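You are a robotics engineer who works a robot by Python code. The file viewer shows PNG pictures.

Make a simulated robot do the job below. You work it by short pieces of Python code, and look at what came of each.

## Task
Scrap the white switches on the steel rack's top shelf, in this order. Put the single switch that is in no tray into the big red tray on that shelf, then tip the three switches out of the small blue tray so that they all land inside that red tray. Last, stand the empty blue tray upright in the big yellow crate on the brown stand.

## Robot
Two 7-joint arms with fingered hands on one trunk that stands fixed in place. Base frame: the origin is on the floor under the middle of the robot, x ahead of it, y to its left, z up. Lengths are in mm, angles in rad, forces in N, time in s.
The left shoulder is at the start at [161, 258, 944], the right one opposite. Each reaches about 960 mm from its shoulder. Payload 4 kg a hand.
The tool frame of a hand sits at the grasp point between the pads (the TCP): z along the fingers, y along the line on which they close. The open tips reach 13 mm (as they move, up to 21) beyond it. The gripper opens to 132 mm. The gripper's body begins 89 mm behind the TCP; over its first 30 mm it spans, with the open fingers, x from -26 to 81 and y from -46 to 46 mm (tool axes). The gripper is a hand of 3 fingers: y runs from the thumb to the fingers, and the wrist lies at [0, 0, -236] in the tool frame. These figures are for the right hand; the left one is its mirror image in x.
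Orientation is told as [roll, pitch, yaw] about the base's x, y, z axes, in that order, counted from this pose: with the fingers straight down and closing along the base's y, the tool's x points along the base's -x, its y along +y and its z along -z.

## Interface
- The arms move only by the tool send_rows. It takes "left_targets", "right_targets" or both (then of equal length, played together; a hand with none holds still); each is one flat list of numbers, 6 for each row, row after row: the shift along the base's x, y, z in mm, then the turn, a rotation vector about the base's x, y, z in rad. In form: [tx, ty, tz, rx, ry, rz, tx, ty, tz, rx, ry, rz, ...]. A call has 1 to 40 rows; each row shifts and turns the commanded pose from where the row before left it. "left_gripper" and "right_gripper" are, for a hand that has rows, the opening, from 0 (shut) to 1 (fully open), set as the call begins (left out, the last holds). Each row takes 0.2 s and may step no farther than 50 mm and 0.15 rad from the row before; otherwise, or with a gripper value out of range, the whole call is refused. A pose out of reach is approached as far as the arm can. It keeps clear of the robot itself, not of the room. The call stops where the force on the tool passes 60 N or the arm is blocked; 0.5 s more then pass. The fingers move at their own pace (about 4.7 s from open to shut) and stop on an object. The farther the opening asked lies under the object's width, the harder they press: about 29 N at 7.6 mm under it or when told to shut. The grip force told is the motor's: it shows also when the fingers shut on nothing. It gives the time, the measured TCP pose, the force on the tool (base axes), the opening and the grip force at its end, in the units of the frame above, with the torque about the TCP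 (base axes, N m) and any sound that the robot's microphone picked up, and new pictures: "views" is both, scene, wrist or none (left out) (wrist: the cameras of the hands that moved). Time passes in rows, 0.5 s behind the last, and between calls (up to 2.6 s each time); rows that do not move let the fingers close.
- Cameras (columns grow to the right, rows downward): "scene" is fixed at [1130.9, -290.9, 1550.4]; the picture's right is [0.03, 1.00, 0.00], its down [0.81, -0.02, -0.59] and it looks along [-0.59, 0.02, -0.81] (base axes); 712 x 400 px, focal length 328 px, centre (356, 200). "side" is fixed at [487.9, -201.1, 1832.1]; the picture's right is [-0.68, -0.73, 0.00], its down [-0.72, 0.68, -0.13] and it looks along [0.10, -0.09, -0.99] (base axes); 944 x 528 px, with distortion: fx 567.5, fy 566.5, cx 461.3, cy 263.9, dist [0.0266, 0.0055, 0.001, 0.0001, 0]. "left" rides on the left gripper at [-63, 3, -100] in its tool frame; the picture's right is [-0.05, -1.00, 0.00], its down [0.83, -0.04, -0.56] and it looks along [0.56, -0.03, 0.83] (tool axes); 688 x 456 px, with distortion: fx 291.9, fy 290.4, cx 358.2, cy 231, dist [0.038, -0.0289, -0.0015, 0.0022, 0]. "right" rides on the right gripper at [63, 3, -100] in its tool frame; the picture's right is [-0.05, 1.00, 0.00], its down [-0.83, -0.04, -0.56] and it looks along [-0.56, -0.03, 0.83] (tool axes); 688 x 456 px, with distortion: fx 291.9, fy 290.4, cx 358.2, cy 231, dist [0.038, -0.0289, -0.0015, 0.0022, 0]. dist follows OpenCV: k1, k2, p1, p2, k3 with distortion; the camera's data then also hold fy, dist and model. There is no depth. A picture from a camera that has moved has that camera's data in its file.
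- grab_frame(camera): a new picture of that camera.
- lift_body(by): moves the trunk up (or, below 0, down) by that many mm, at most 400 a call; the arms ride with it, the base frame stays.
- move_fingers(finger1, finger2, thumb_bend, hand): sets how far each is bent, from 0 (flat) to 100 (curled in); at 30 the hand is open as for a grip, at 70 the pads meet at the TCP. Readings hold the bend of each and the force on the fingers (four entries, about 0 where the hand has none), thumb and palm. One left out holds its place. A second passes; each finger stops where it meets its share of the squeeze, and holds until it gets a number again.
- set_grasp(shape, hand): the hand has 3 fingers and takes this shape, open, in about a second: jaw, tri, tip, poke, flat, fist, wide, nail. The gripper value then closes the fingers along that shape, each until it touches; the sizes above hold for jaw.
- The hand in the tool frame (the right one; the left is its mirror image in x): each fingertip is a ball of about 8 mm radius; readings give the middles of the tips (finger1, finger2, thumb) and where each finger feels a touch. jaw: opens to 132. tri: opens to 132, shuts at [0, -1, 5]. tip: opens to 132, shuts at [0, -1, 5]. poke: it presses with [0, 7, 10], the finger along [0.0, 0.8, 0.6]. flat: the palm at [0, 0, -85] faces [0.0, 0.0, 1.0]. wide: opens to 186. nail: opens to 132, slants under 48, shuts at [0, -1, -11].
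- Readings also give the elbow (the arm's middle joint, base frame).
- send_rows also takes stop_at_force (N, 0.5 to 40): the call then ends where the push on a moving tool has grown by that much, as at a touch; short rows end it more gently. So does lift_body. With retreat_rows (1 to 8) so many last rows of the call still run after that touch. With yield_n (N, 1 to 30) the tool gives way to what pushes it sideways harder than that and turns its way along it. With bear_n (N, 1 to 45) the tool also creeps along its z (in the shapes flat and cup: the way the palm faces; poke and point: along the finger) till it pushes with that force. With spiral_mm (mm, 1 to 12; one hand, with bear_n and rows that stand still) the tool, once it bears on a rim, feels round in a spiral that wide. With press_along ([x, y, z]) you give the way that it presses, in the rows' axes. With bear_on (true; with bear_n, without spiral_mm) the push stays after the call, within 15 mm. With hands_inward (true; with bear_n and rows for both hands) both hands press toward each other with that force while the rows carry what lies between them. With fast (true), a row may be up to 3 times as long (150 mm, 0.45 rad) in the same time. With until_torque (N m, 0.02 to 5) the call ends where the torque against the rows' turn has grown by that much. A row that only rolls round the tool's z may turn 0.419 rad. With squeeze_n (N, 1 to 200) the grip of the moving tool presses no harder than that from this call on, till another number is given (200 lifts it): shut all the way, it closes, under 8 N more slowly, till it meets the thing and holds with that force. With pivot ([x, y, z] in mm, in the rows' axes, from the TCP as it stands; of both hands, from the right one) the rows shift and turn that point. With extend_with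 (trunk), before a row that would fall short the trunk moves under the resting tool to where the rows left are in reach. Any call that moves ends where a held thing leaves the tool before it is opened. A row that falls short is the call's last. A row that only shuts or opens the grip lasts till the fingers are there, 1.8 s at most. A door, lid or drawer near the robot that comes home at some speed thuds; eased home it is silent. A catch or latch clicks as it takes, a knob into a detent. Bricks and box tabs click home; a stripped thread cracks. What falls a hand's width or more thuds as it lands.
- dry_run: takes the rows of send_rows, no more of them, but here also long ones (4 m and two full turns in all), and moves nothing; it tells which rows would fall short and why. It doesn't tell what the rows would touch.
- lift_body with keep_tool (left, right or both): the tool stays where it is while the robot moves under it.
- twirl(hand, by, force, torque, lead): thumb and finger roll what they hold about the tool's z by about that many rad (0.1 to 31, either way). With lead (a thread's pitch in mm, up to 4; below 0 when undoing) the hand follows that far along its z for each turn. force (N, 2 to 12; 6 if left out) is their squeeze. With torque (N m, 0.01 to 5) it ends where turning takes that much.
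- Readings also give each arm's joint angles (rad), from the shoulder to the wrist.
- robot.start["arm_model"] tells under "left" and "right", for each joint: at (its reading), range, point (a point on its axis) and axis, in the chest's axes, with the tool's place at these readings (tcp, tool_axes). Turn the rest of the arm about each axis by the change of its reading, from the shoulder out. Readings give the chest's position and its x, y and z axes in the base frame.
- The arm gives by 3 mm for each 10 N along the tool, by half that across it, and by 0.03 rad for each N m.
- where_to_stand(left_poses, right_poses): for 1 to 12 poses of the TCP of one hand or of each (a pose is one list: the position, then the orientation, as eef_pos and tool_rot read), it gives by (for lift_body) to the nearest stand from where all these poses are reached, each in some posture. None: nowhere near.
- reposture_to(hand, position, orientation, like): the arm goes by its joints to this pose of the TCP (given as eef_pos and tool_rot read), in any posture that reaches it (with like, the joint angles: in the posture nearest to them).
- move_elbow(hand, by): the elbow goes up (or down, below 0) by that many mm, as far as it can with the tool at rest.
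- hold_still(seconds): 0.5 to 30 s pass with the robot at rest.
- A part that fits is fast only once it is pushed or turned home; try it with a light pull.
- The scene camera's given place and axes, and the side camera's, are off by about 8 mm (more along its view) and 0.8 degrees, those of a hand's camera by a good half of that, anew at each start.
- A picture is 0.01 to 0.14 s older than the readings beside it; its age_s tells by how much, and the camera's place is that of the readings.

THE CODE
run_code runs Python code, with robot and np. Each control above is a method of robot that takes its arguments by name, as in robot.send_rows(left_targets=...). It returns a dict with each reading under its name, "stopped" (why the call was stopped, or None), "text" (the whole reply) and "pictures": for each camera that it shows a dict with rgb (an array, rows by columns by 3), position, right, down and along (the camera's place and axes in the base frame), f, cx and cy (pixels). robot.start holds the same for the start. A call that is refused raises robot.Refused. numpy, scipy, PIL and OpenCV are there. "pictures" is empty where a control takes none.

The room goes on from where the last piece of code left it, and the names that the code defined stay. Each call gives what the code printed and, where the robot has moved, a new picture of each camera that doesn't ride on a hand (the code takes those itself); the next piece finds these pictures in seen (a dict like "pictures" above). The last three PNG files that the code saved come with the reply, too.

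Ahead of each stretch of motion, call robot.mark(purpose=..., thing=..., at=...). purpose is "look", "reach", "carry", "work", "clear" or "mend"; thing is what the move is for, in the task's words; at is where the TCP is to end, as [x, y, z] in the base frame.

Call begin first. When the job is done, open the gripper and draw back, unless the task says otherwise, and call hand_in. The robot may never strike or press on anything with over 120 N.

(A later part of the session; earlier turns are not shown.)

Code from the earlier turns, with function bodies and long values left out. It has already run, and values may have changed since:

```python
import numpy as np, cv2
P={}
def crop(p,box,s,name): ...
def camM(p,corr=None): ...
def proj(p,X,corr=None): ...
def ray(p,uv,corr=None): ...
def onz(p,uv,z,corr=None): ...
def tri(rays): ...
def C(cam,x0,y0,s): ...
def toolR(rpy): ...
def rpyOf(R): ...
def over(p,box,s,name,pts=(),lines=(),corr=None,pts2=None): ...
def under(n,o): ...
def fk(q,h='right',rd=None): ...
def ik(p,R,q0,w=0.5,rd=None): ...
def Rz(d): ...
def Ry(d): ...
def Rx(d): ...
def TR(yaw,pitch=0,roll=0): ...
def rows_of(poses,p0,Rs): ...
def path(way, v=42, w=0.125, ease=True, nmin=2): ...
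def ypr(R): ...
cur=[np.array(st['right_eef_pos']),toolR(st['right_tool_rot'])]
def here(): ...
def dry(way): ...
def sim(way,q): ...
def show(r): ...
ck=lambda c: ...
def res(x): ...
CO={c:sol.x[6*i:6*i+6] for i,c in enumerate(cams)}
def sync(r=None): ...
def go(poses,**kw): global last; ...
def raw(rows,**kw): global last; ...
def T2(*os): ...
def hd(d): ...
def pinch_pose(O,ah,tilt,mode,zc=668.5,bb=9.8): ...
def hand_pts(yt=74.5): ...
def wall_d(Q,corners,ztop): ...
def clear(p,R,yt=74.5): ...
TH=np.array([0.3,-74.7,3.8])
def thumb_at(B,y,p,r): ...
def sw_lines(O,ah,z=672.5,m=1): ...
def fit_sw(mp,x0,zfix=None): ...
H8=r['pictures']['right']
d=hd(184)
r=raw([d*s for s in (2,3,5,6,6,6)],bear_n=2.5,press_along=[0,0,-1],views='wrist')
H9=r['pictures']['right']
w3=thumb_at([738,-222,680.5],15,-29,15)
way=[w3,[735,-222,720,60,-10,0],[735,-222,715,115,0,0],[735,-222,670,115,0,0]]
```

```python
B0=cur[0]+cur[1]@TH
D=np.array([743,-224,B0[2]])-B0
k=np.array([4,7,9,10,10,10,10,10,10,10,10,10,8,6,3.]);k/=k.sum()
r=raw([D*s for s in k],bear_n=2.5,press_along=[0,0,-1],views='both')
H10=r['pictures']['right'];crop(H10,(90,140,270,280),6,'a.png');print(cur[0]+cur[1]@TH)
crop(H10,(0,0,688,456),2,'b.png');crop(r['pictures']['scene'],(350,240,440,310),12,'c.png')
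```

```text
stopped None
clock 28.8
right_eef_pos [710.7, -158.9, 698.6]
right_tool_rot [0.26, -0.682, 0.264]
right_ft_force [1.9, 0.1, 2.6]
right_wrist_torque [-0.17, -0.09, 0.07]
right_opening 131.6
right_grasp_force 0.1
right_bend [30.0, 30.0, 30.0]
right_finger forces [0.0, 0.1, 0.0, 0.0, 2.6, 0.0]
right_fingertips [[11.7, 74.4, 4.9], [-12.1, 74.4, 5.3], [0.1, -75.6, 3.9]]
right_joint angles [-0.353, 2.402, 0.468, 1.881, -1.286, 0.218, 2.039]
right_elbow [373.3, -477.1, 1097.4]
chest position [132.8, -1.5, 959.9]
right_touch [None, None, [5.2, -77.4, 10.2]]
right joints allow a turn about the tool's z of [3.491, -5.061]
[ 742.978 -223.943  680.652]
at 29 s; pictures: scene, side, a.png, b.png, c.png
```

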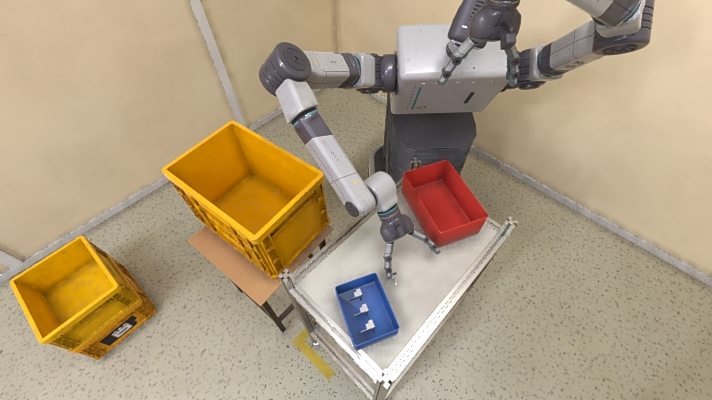

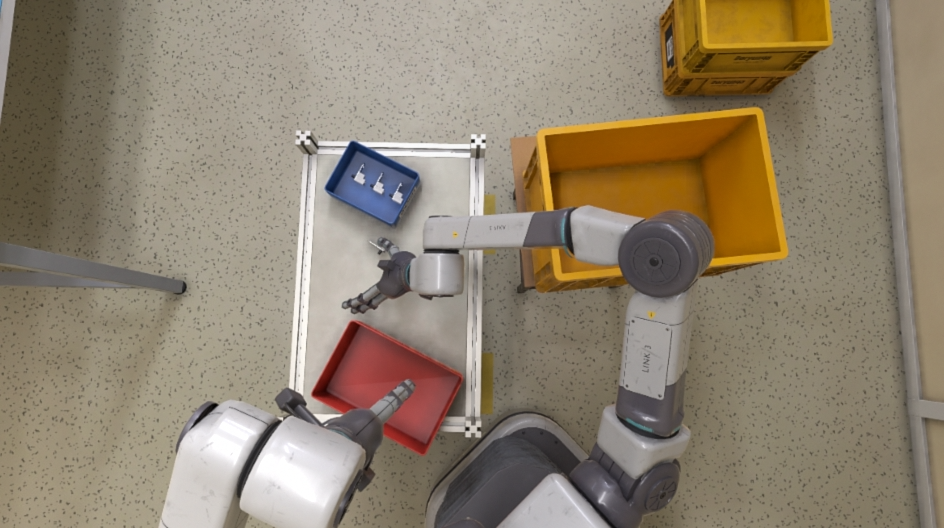

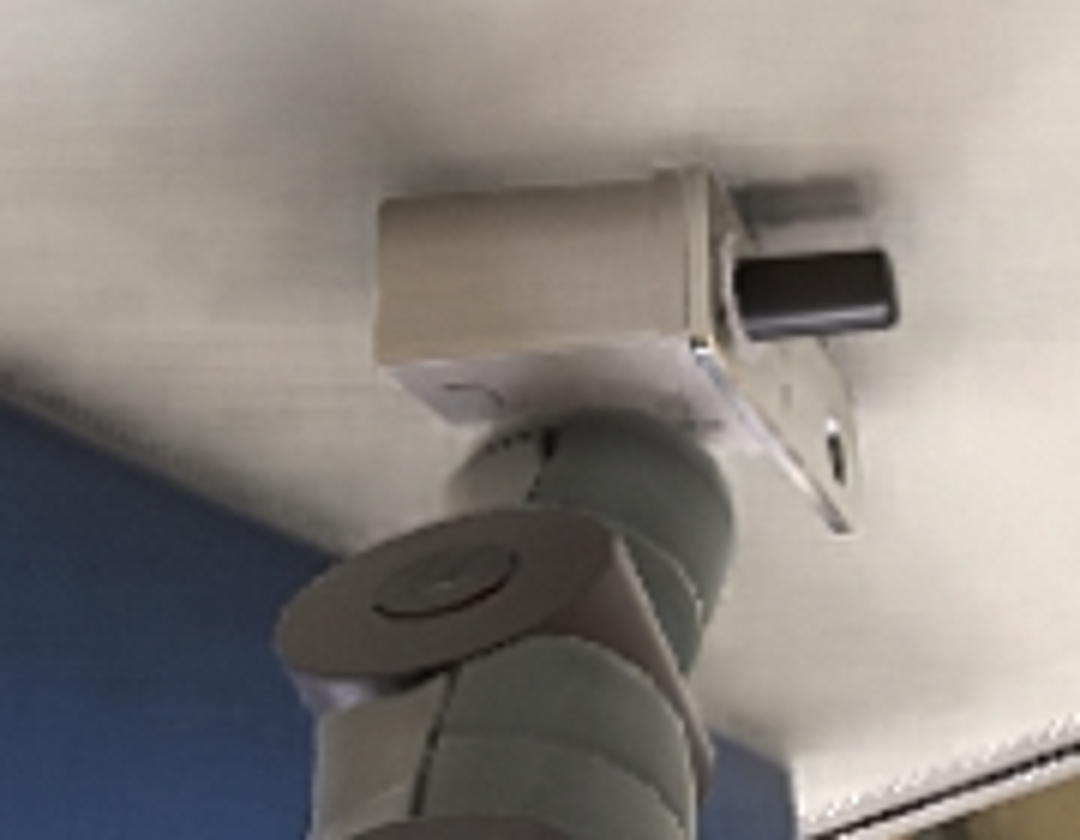

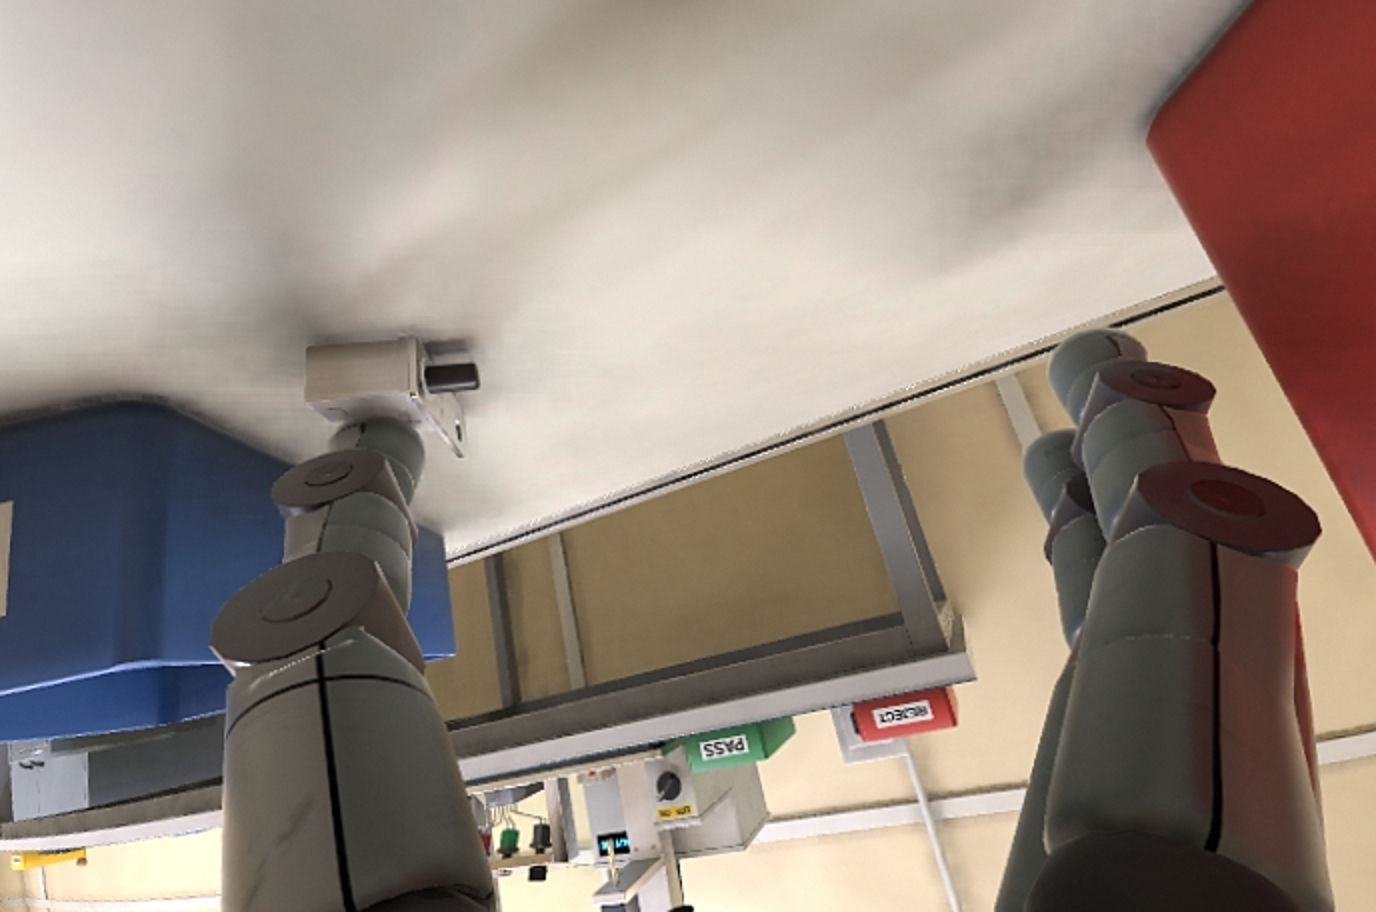

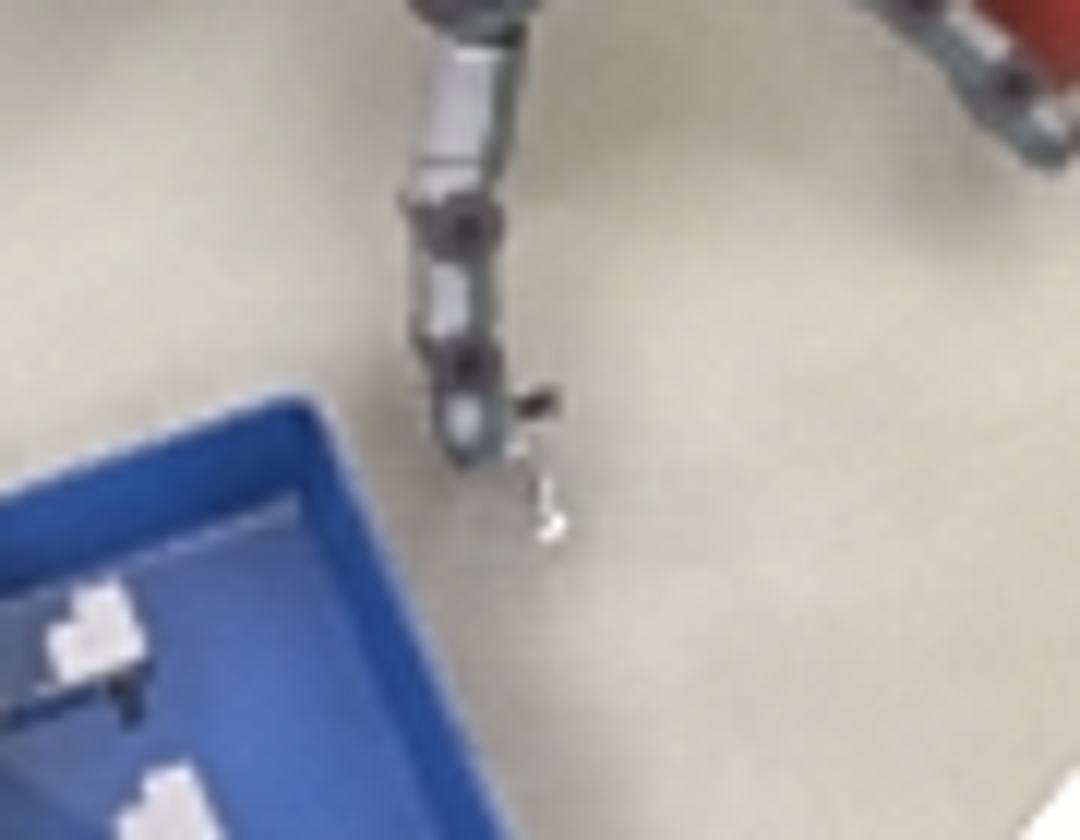

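```python
P['h10']=H10;CO['h10']=CO['right'];k10=C('h10',90,140,6)
mp=[((0,21.3,12.3),k10(378,365)),((0,21.3,1),k10(380,200)),((11.1,21.3,12.3),k10(450,422)),((0.5,0,13.5),k10(712,350)),((0.5,0,0),k10(705,165)),((42.5,0,6.8),k10(860,460))]
x,e=fit_sw(mp,np.array([728,-217,660,12.]),660);print(x,e)
O2=x[:3].copy();ah=x[3]
pg,Rg=pinch_pose(O2,ah,0,'fingernear',zc=670,bb=10.3);print(pg,ypr(Rg))
h=here()
way=[h,[h[0]+1,h[1]-1,h[2]+14,15,-38,15],[726,-195,735,38,-18,9],[pg[0],pg[1],722,72,-2,2],list(pg+[0,0,28])+[ypr(Rg)[0],0.4,1.2]]
ps=path(way,v=14,w=0.1);print(len(ps))
for i,(p,R) in enumerate(ps):
    yt=max(30,74.5-14*0.2*i);print(p.round(),ypr(R).round(),{k:float(v) for k,v in clear(p,R,yt).items()},clear(p,R)['red'],clear(p,R)['blue'])
print(robot.dry_run(right_targets=rows_of(ps+[(pg-[0,0,3],ps[-1][1])],*cur))['text'])
```

```text
[ 732.398 -211.782  659.809   13.051] 2.3413449249200937
[ 744.641 -213.65   674.278] [82.798  0.744  2.016]
17
[ 711. -159.  703.] [ 15. -39.  15.] {'blue': 27.0, 'red': 15.0, 'crate': 189.0, 'shelf': 16.0} 15.0 27.0
[ 712. -160.  712.] [ 15. -38.  15.] {'blue': 28.0, 'red': 19.0, 'crate': 196.0, 'shelf': 25.0} 16.0 26.0
[ 715. -166.  722.] [ 18. -34.  14.] {'blue': 23.0, 'red': 28.0, 'crate': 211.0, 'shelf': 36.0} 23.0 19.0
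[ 717. -174.  728.] [ 22. -30.  13.] {'blue': 20.0, 'red': 38.0, 'crate': 226.0, 'shelf': 42.0} 30.0 13.0
[ 720. -181.  731.] [ 27. -26.  12.] {'blue': 17.0, 'red': 49.0, 'crate': 239.0, 'shelf': 47.0} 38.0 8.0
[ 722. -188.  734.] [ 32. -23.  11.] {'blue': 16.0, 'red': 60.0, 'crate': 241.0, 'shelf': 50.0} 46.0 3.0
[ 725. -193.  735.] [ 36. -19.   9.] {'blue': 14.0, 'red': 67.0, 'crate': 242.0, 'shelf': 53.0} 51.0 -0.0
[ 728. -198.  735.] [ 41. -16.   8.] {'blue': 14.0, 'red': 74.0, 'crate': 245.0, 'shelf': 54.0} 56.0 -1.0
[ 732. -202.  734.] [ 46. -13.   7.] {'blue': 13.0, 'red': 81.0, 'crate': 248.0, 'shelf': 55.0} 62.0 -1.0
[ 735. -205.  733.] [ 51. -10.   6.] {'blue': 13.0, 'red': 88.0, 'crate': 253.0, 'shelf': 54.0} 68.0 0.0
[ 739. -209.  731.] [56. -8.  5.] {'blue': 12.0, 'red': 95.0, 'crate': 257.0, 'shelf': 54.0} 75.0 0.0
[ 742. -211.  729.] [61. -6.  4.] {'blue': 13.0, 'red': 101.0, 'crate': 262.0, 'shelf': 52.0} 82.0 -1.0
[ 744. -213.  726.] [67. -4.  3.] {'blue': 13.0, 'red': 105.0, 'crate': 266.0, 'shelf': 50.0} 88.0 -4.0
[ 745. -214.  722.] [72. -2.  2.] {'blue': 16.0, 'red': 108.0, 'crate': 271.0, 'shelf': 47.0} 93.0 -5.0
[ 745. -214.  714.] [77. -1.  2.] {'blue': 17.0, 'red': 110.0, 'crate': 274.0, 'shelf': 40.0} 98.0 -0.0
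[ 745. -214.  706.] [81.  0.  1.] {'blue': 18.0, 'red': 112.0, 'crate': 276.0, 'shelf': 32.0} 102.0 3.0
[ 745. -214.  702.] [83.  0.  1.] {'blue': 19.0, 'red': 114.0, 'crate': 277.0, 'shelf': 28.0} 103.0 5.0
every row is in reach
right fingertips at the last pose, as now bent (base frame): [[670.0, -215.0, 667.0], [673.0, -191.0, 667.0], [819.0, -222.0, 665.0]]
at 29 s; pictures: scene, side
```

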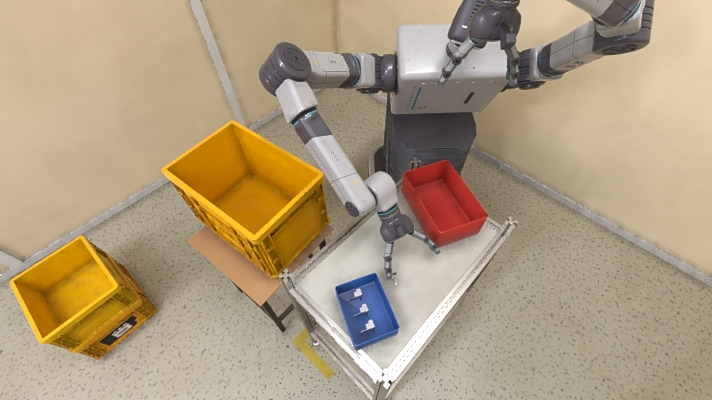

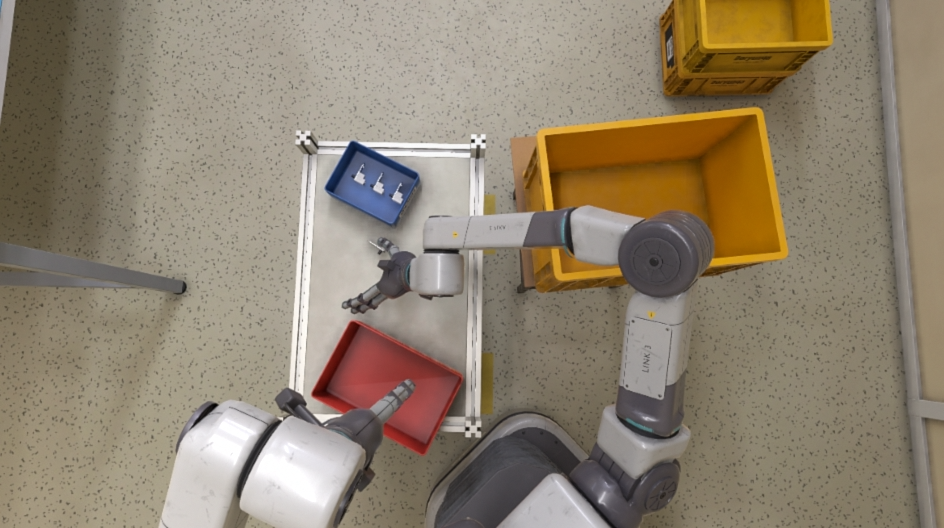

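```python
robot.mark(purpose='mend',thing='the single white switch, picked up again',at=[745,-214,674])
r=robot.send_rows(right_targets=[0,0,3,0,0,0, 0,0,7,0,0,0]);last=r;sync()
h=here()
way=[h,[726,-192,738,38,-18,9],[pg[0],pg[1]+2,724,72,-2,2],list(pg+[0,0,26])+[ypr(Rg)[0],0.4,1.2]]
r=go(path(way,v=14,w=0.1),right_gripper=0.36,squeeze_n=4,views='both')
H11=r['pictures']['right'];P['h11']=H11;CO['h11']=CO['right']
crop(H11,(260,130,460,280),6,'a.png')
```

```text
stopped None
clock 33.4
right_eef_pos [746.3, -212.3, 700.3]
right_tool_rot [0.02, 0.002, 1.443]
right_ft_force [-0.7, -0.2, -0.2]
right_wrist_torque [0.03, 0.02, -0.01]
right_opening 47.8
right_grasp_force 0.1
right_bend [56.0, 56.0, 55.0]
right_finger forces [0.0, 0.1, 0.0, 0.0, 0.0, 0.0]
right_fingertips [[11.8, 31.8, 5.1], [-11.9, 31.1, 4.7], [-0.3, -33.1, 4.4]]
right_joint angles [-0.777, 2.543, 1.037, 1.244, -1.197, 1.344, 0.66]
right_elbow [448.7, -425.6, 1017.0]
chest position [132.1, -0.8, 960.5]
right joints allow a turn about the tool's z of [2.269, -3.665]
at 33 s; pictures: scene, side, a.png
```

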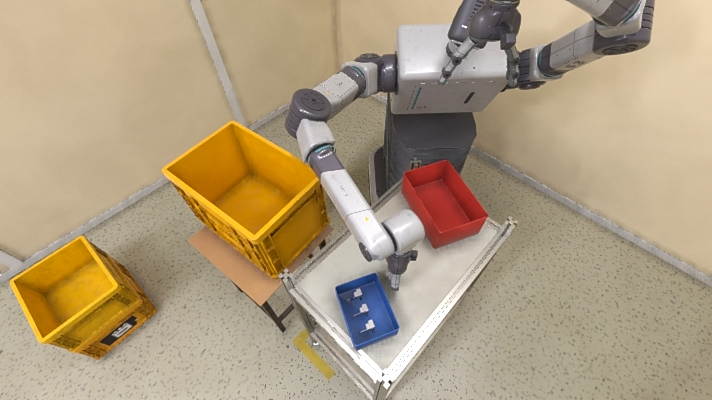

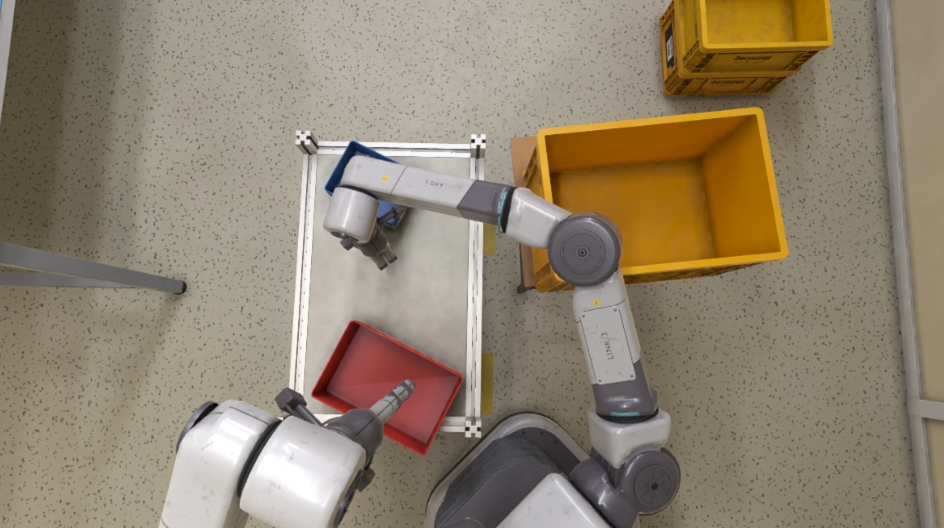

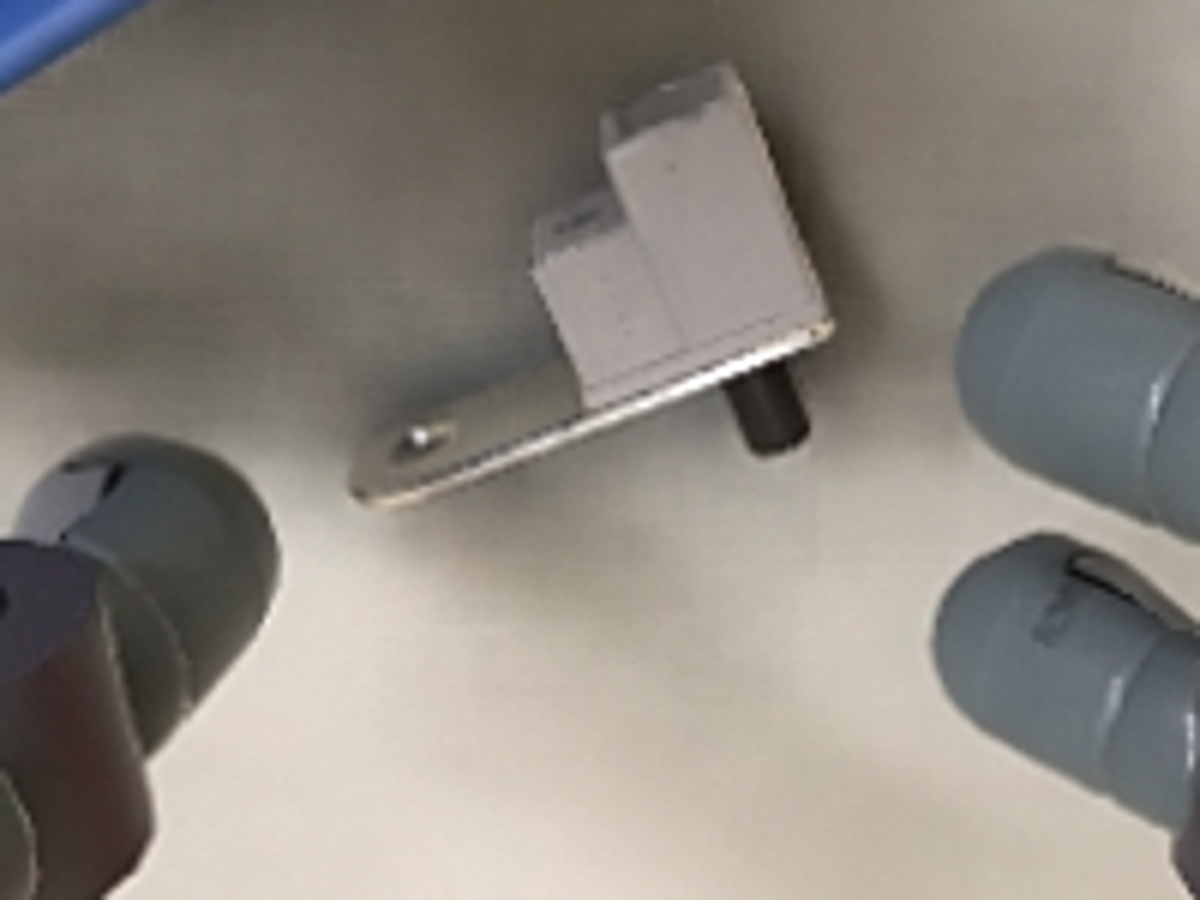

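```python
k11=C('h11',260,130,6)
mp=[((0,21.3,12.5),k11(748,92)),((11.1,21.3,12.5),k11(606,155)),((11.1,15.3,12.5),k11(630,222)),((20.2,15.3,12.5),k11(532,270)),((20.2,1.7,12.8),k11(587,412)),((0,0.5,13.5),k11(835,335))]
x,e=fit_sw(mp,np.array([732,-212,660,13.]),660.3);print(x,e)
O3=x[:3].copy();ah=x[3]
pg,Rg=pinch_pose(O3+0.6*hd(ah),ah,0,'fingernear',zc=670,bb=10.3);print(pg,ypr(Rg),cur[0])
r=robot.move_fingers(finger1=60,thumb_bend=60,hand='right');last=r;sync();show(r)
H12=robot.grab_frame(camera='right')['pictures']['right'];crop(H12,(200,130,560,330),4,'a.png')
```

```text
[ 727.321 -212.474  660.292   12.478] 1.059216200839444
[ 740.131 -214.335  674.278] [82.226  0.744  2.016] [ 746.3 -212.3  700.3]
stopped None
clock 34.6
right_eef_pos [745.6, -211.1, 700.1]
right_tool_rot [0.02, 0.001, 1.442]
right_ft_force [-0.4, 0.3, 0.1]
right_wrist_torque [0.01, 0.03, 0.01]
right_opening 37.7
right_grasp_force 0.0
right_bend [60.0, 56.0, 60.0]
right_finger forces [0.0, 0.1, 0.0, 0.1, 0.1, 0.0]
right_fingertips [[12.0, 24.7, 5.1], [-11.9, 31.1, 4.7], [0.0, -25.4, 4.5]]
right_joint angles [-0.777, 2.545, 1.037, 1.243, -1.197, 1.344, 0.66]
right_elbow [448.7, -425.6, 1017.0]
chest position [132.0, -0.8, 960.5]
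left_mean force [0.24, -0.06, -0.03]
right_mean force [0.2, -0.06, 0.12]
at 35 s; pictures: scene, side, a.png
```

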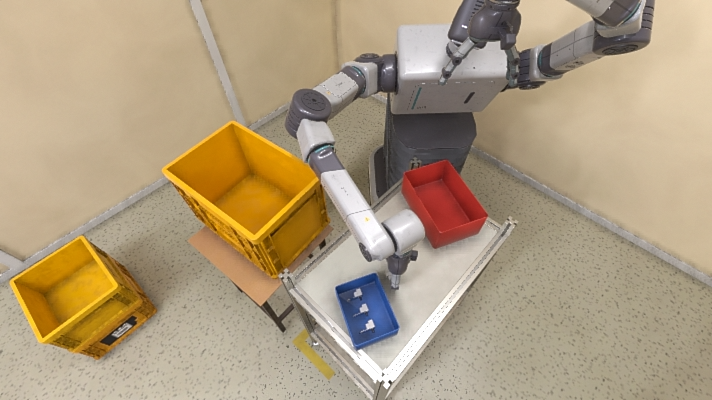

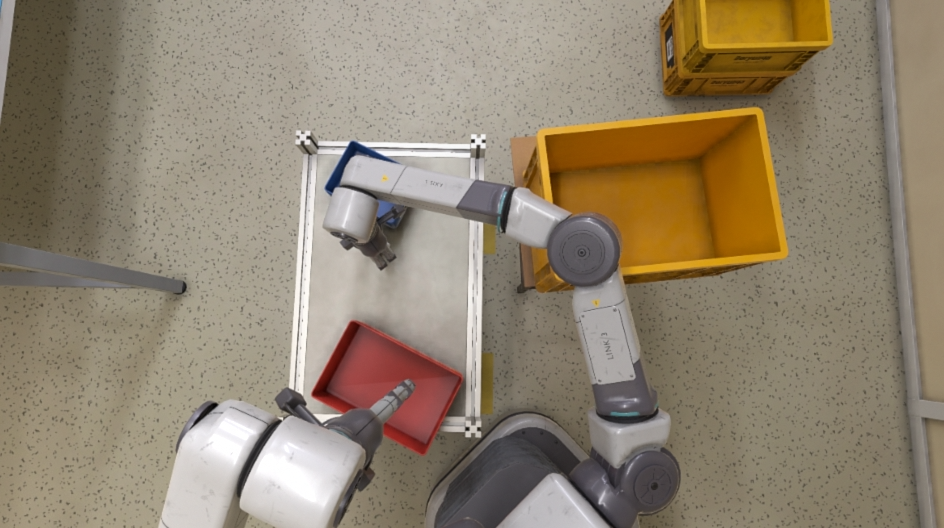

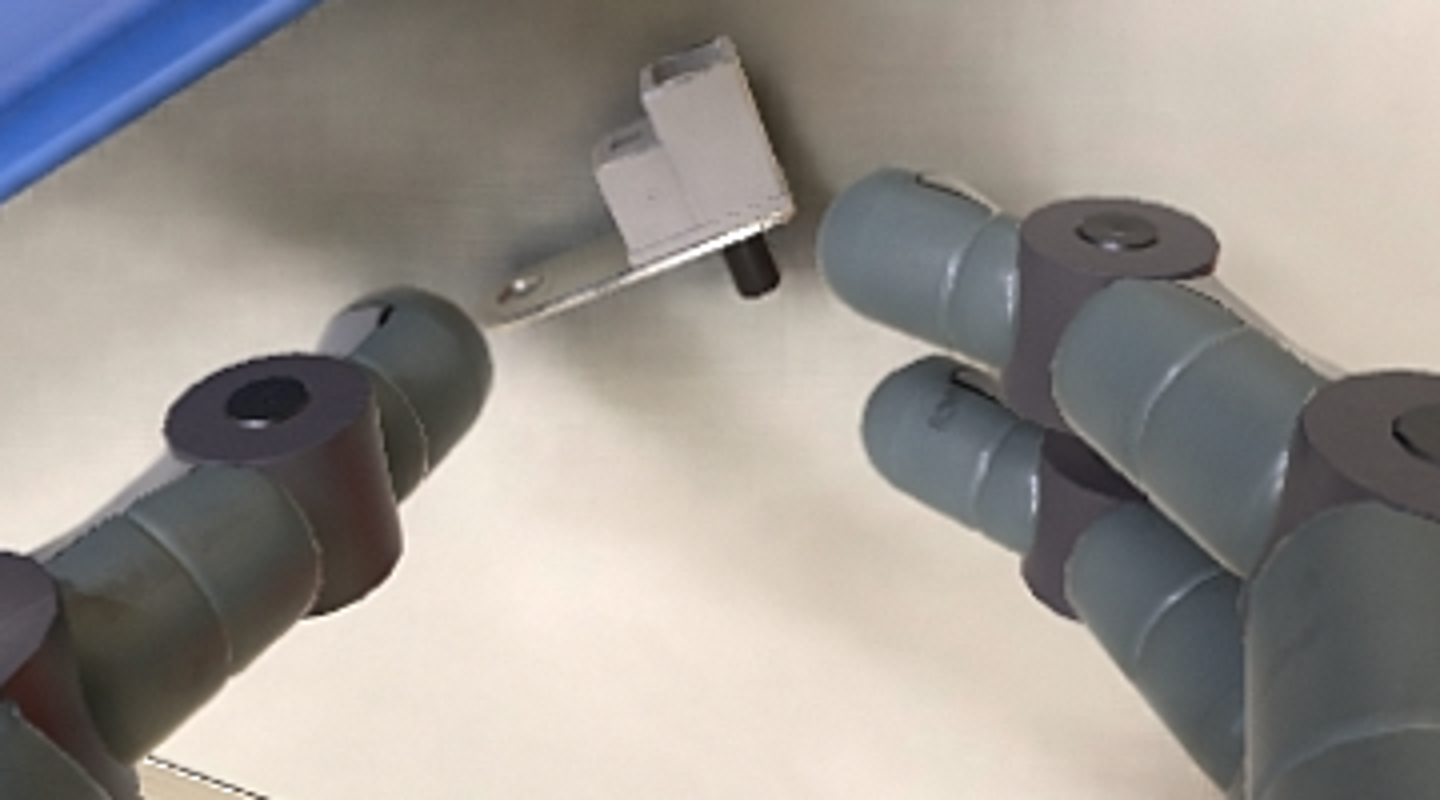

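```python
robot.mark(purpose='mend',thing='the single white switch, picked up again',at=[740,-214,674])
r=raw([(-3.1,-1,-3.5),(-3.1,-1,-3.5),(0,0,-5),(0,0,-5),(0,0,-3.5),(0,0,-2)]+[(0,0,-1)]*9,stop_at_force=2.5,squeeze_n=4,views='wrist')
H13=r['pictures']['right'];P['h13']=H13;CO['h13']=CO['right'];crop(H13,(260,130,460,280),6,'a.png')
```

```text
stopped stopped in row 12 (right hand): the force on the tool changed by as much as was asked; the commanded pose now lies on the row's line, as far along as the tool got
clock 37.5
right_eef_pos [740.2, -215.8, 674.9]
right_tool_rot [0.018, 0.001, 1.442]
right_ft_force [0.3, -0.7, 1.8]
right_wrist_torque [0.02, -0.02, -0.01]
right_opening 36.5
right_grasp_force 0.5
right_bend [60.0, 56.0, 61.0]
right_finger forces [0.0, 0.0, 0.0, 0.0, 1.4, 0.0]
right_fingertips [[12.0, 24.7, 5.1], [-11.9, 31.1, 4.7], [-0.8, -25.3, 5.0]]
right_joint angles [-0.796, 2.534, 1.011, 1.271, -1.208, 1.295, 0.67]
right_elbow [449.2, -430.2, 1013.0]
chest position [131.9, -0.8, 960.5]
right_touch [None, None, [-1.4, -28.4, 15.3]]
right joints allow a turn about the tool's z of [2.269, -3.665]
stopped in row 12 (right hand) the force on the tool changed by as much as was asked; the commanded pose now lies on the row's line, as far along as the tool got
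at 38 s; pictures: scene, side, a.png
```

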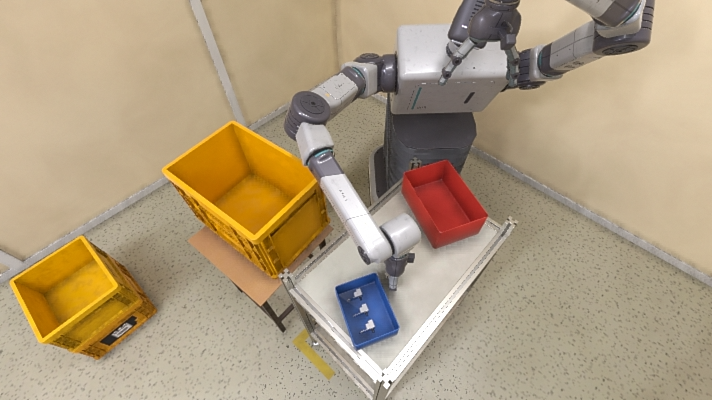

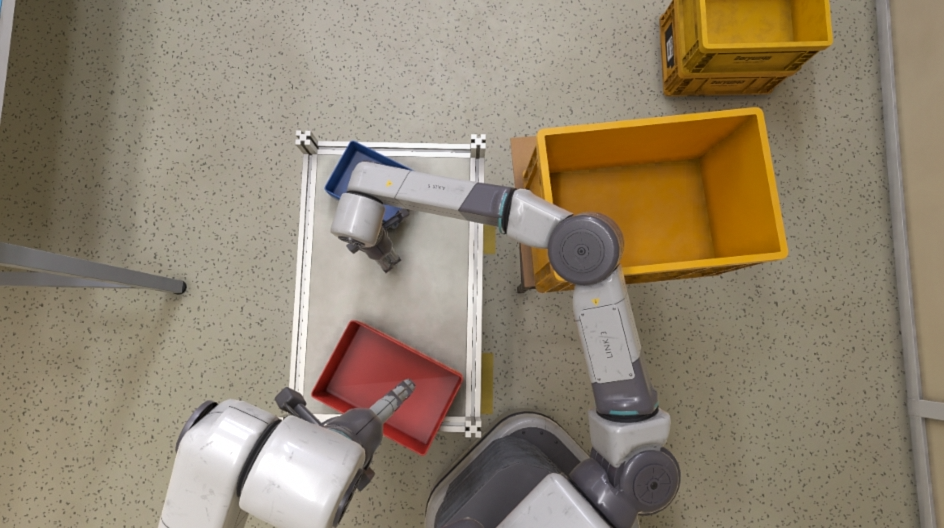

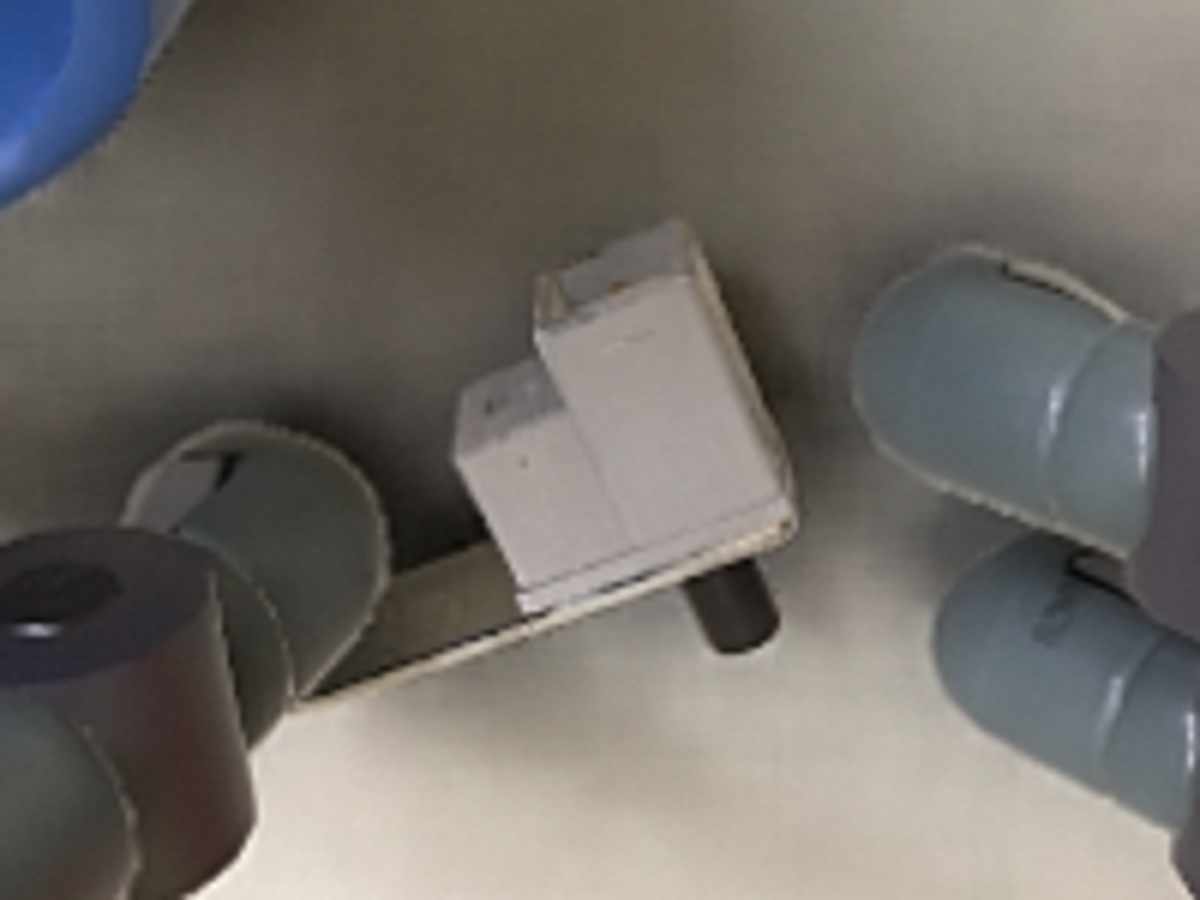

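```python
k13=C('h13',260,130,6)
mp=[((0,21.3,12.5),k13(692,277)),((11.1,21.3,12.5),k13(537,342)),((11.1,15.3,12.5),k13(566,408)),((20.2,15.3,12.5),k13(457,462)),((20.2,1.7,12.8),k13(523,615)),((0,0.5,13.5),k13(795,532))]
for zf in (None,659.1):
    x,e=fit_sw(mp,np.array([727,-212,660,13.]),zf);print(x,e)
    M=np.array([hd(x[3]),hd(x[3]-90),[0,0,1]])
    for n,t in dict(thumb=[0,-16.8,4.3],f1=[12,16.3,5]).items(): print(' ',n,M@(cur[0]+cur[1]@t-x[:3]))
```

```text
[ 726.796 -211.17   657.976   12.436] 1.2067860609778904
  thumb [27.821 13.08  12.322]
  f1 [-7.394 13.147 12.23 ]
[ 726.726 -211.732  659.055   12.436] 1.4509199444625551
  thumb [28.01  12.546 11.243]
  f1 [-7.205 12.613 11.151]
at 38 s; pictures: none, as the robot has not moved
```

```python
r=raw([(-0.4,2.0,0)])
r=robot.move_fingers(finger1=70,thumb_bend=70,hand='right');last=r;sync();show(r)
H14=robot.grab_frame(camera='right')['pictures']['right'];crop(H14,(260,130,460,280),6,'a.png')
```

```text
stopped None
clock 38.0
right_eef_pos [738.5, -211.6, 674.4]
right_tool_rot [0.018, 0.001, 1.442]
right_ft_force [-0.5, 0.6, 0.7]
right_wrist_torque [-0.04, -0.03, 0.0]
right_opening 36.7
right_grasp_force 0.5
right_bend [60.0, 56.0, 59.0]
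right_finger forces [0.0, 0.0, 0.0, 0.1, 0.7, 0.0]
right_fingertips [[12.0, 24.7, 5.1], [-11.9, 31.1, 4.7], [-0.2, -26.0, 4.8]]
right_joint angles [-0.796, 2.538, 1.011, 1.274, -1.208, 1.293, 0.675]
right_elbow [449.2, -430.4, 1012.7]
chest position [132.0, -0.8, 960.4]
right_touch [None, None, [-2.1, -29.1, 13.9]]
right joints allow a turn about the tool's z of [2.269, -3.665]
stopped None
clock 39.2
right_eef_pos [739.3, -212.0, 675.4]
right_tool_rot [0.017, 0.001, 1.443]
right_ft_force [1.5, -0.2, 2.8]
right_wrist_torque [0.04, -0.1, 0.01]
right_opening 30.3
right_grasp_force 1.7
right_bend [62.0, 56.0, 63.0]
right_finger forces [0.1, 0.0, 0.1, 0.0, 3.0, 0.1]
right_fingertips [[12.1, 19.8, 6.4], [-11.9, 31.1, 4.7], [-0.1, -24.7, 4.7]]
right_joint angles [-0.796, 2.536, 1.011, 1.274, -1.208, 1.292, 0.675]
right_elbow [450.8, -428.4, 1010.6]
chest position [131.8, -0.7, 960.5]
left_mean force [-0.02, -0.04, 0.16]
right_mean force [0.64, 0.13, 1.69]
right_touch [None, None, [0.1, -27.6, 15.0]]
at 39 s; pictures: scene, side, a.png
```

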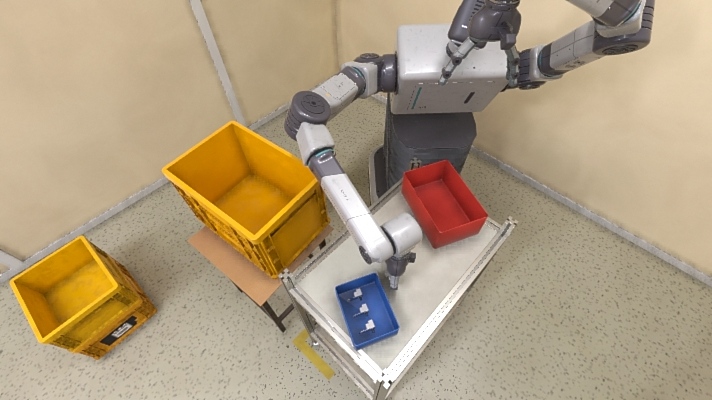

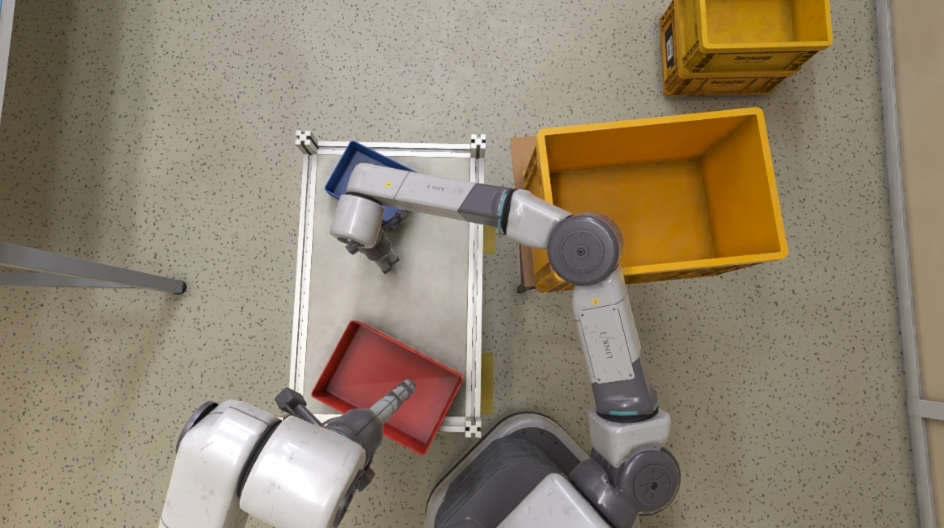

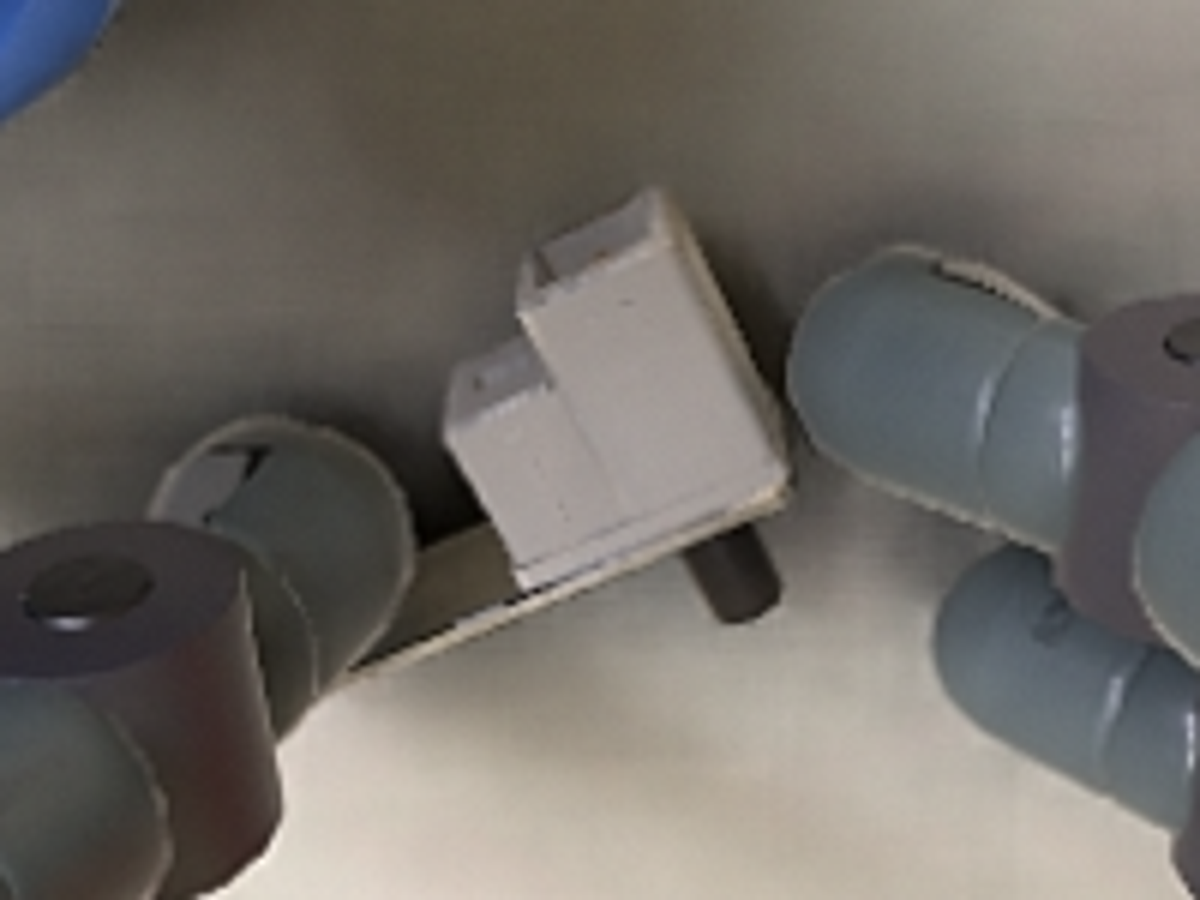

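```python
H15=robot.grab_frame(camera='right')['pictures']['right'];crop(H15,(260,130,460,280),6,'a.png')
P['h14']=H14;CO['h14']=CO['right'];k=C('h14',260,130,6)
mp=[((0,21.3,12.5),k(668,245)),((11.1,21.3,12.5),k(518,316)),((11.1,15.3,12.5),k(551,382)),((20.2,15.3,12.5),k(445,440)),((20.2,1.7,12.8),k(522,593)),((0,0.5,13.5),k(788,497))]
x,e=fit_sw(mp,np.array([727,-212,660,13.]),659.1);print(x,e)
M=np.array([hd(x[3]),hd(x[3]-90),[0,0,1]])
for n,t in dict(thumbnow=[0,-23.5,4.5],thumb=[0,-16.8,4.3],f1now=[12,19.8,5.5],f1=[12,16.3,5]).items(): print(' ',n,M@(cur[0]+cur[1]@t-x[:3]))
```

```text
[ 724.45  -211.958  659.02    15.331] 1.54807779754816
  thumbnow [35.922 12.992 11.481]
  thumb [29.743 10.413 11.795]
  f1now [-8.67   7.385 11.23 ]
  f1 [-5.432  8.735 11.67 ]
at 39 s; pictures: a.png
```

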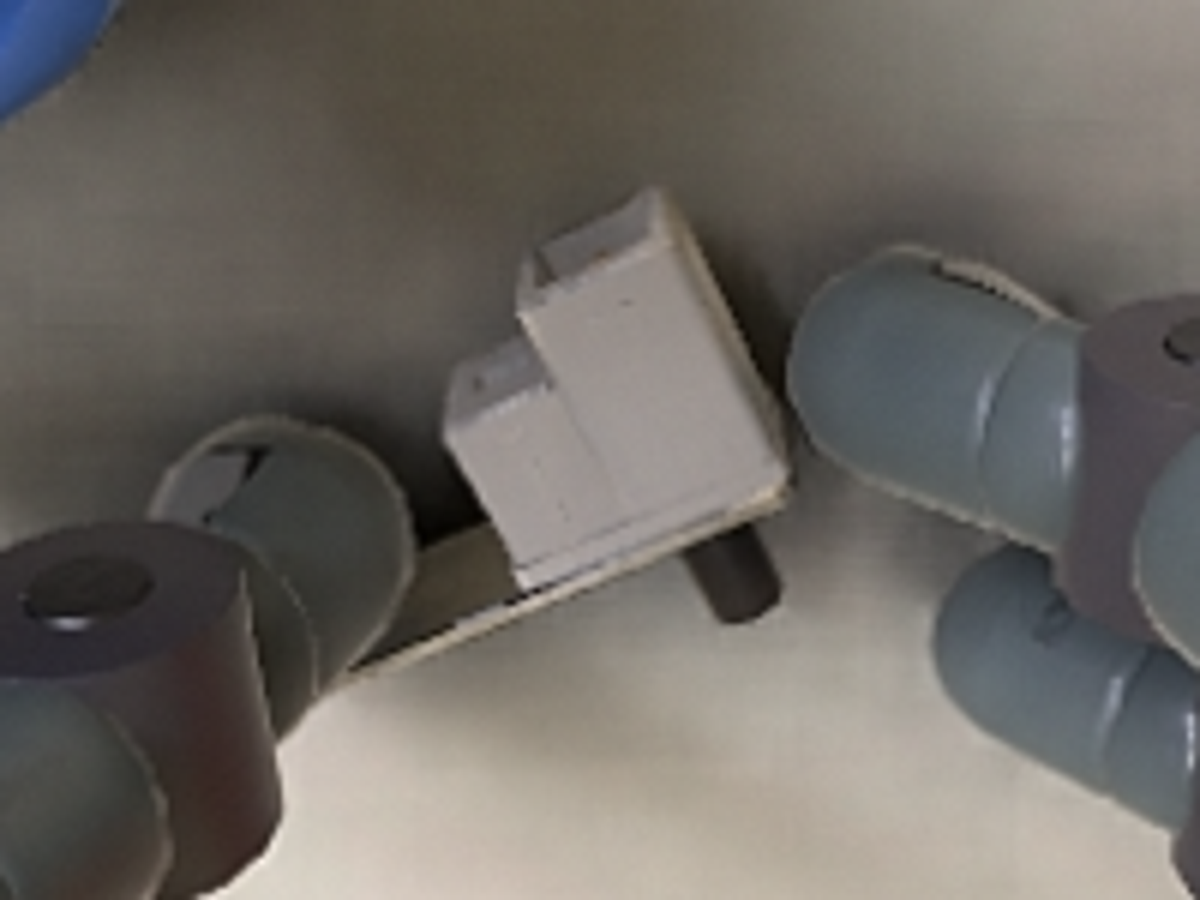

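```python
pg,Rg=pinch_pose(x[:3]+0.6*hd(x[3]),x[3],0,'fingernear',zc=670,bb=12.4)
d=pg-cur[0];dy=np.radians(ypr(Rg)[0]-ypr(cur[1])[0]);print(d,dy)
rv=np.array([0,0,dy])-0.008*hd(84)
r=raw([(d[0],d[1],0.7,*rv)])
r=robot.move_fingers(finger1=70,thumb_bend=70,hand='right');last=r;sync();show(r)
H16=robot.grab_frame(camera='right')['pictures']['right'];crop(H16,(260,130,460,280),6,'a.png')
```

```text
[-1.408 -3.204 -1.122] 0.04190649476695981
stopped None
clock 39.9
right_eef_pos [738.2, -215.8, 676.6]
right_tool_rot [0.017, 0.008, 1.479]
right_ft_force [0.9, 0.2, 0.0]
right_wrist_torque [-0.01, -0.03, -0.02]
right_opening 26.3
right_grasp_force 0.1
right_bend [64.0, 56.0, 63.0]
right_finger forces [0.0, 0.0, 0.1, 0.0, 0.0, 0.1]
right_fingertips [[12.2, 16.7, 6.3], [-11.9, 31.1, 4.7], [0.2, -23.6, 4.5]]
right_joint angles [-0.791, 2.531, 1.007, 1.283, -1.215, 1.295, 0.639]
right_elbow [447.0, -428.5, 1014.4]
chest position [132.0, -0.8, 960.4]
right joints allow a turn about the tool's z of [2.269, -3.665]
stopped None
clock 40.9
right_eef_pos [738.3, -215.6, 676.9]
right_tool_rot [0.017, 0.008, 1.479]
right_ft_force [1.0, -0.6, 1.9]
right_wrist_torque [0.04, 0.0, 0.01]
right_opening 20.0
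right_grasp_force 1.0
right_bend [66.0, 56.0, 66.0]
right_finger forces [0.8, 0.0, 0.0, 0.0, 1.2, 0.0]
right_fingertips [[12.1, 13.8, 6.0], [-11.9, 31.1, 4.7], [-0.4, -18.5, 4.8]]
right_joint angles [-0.791, 2.531, 1.007, 1.281, -1.215, 1.295, 0.637]
right_elbow [447.0, -428.5, 1014.4]
chest position [131.9, -0.8, 960.5]
left_mean force [0.04, 0.24, -0.14]
right_mean force [-0.15, -0.11, -0.04]
right_touch [[9.6, 7.9, 6.3], None, [0.7, -12.6, 7.1]]
at 41 s; pictures: scene, side, a.png
```

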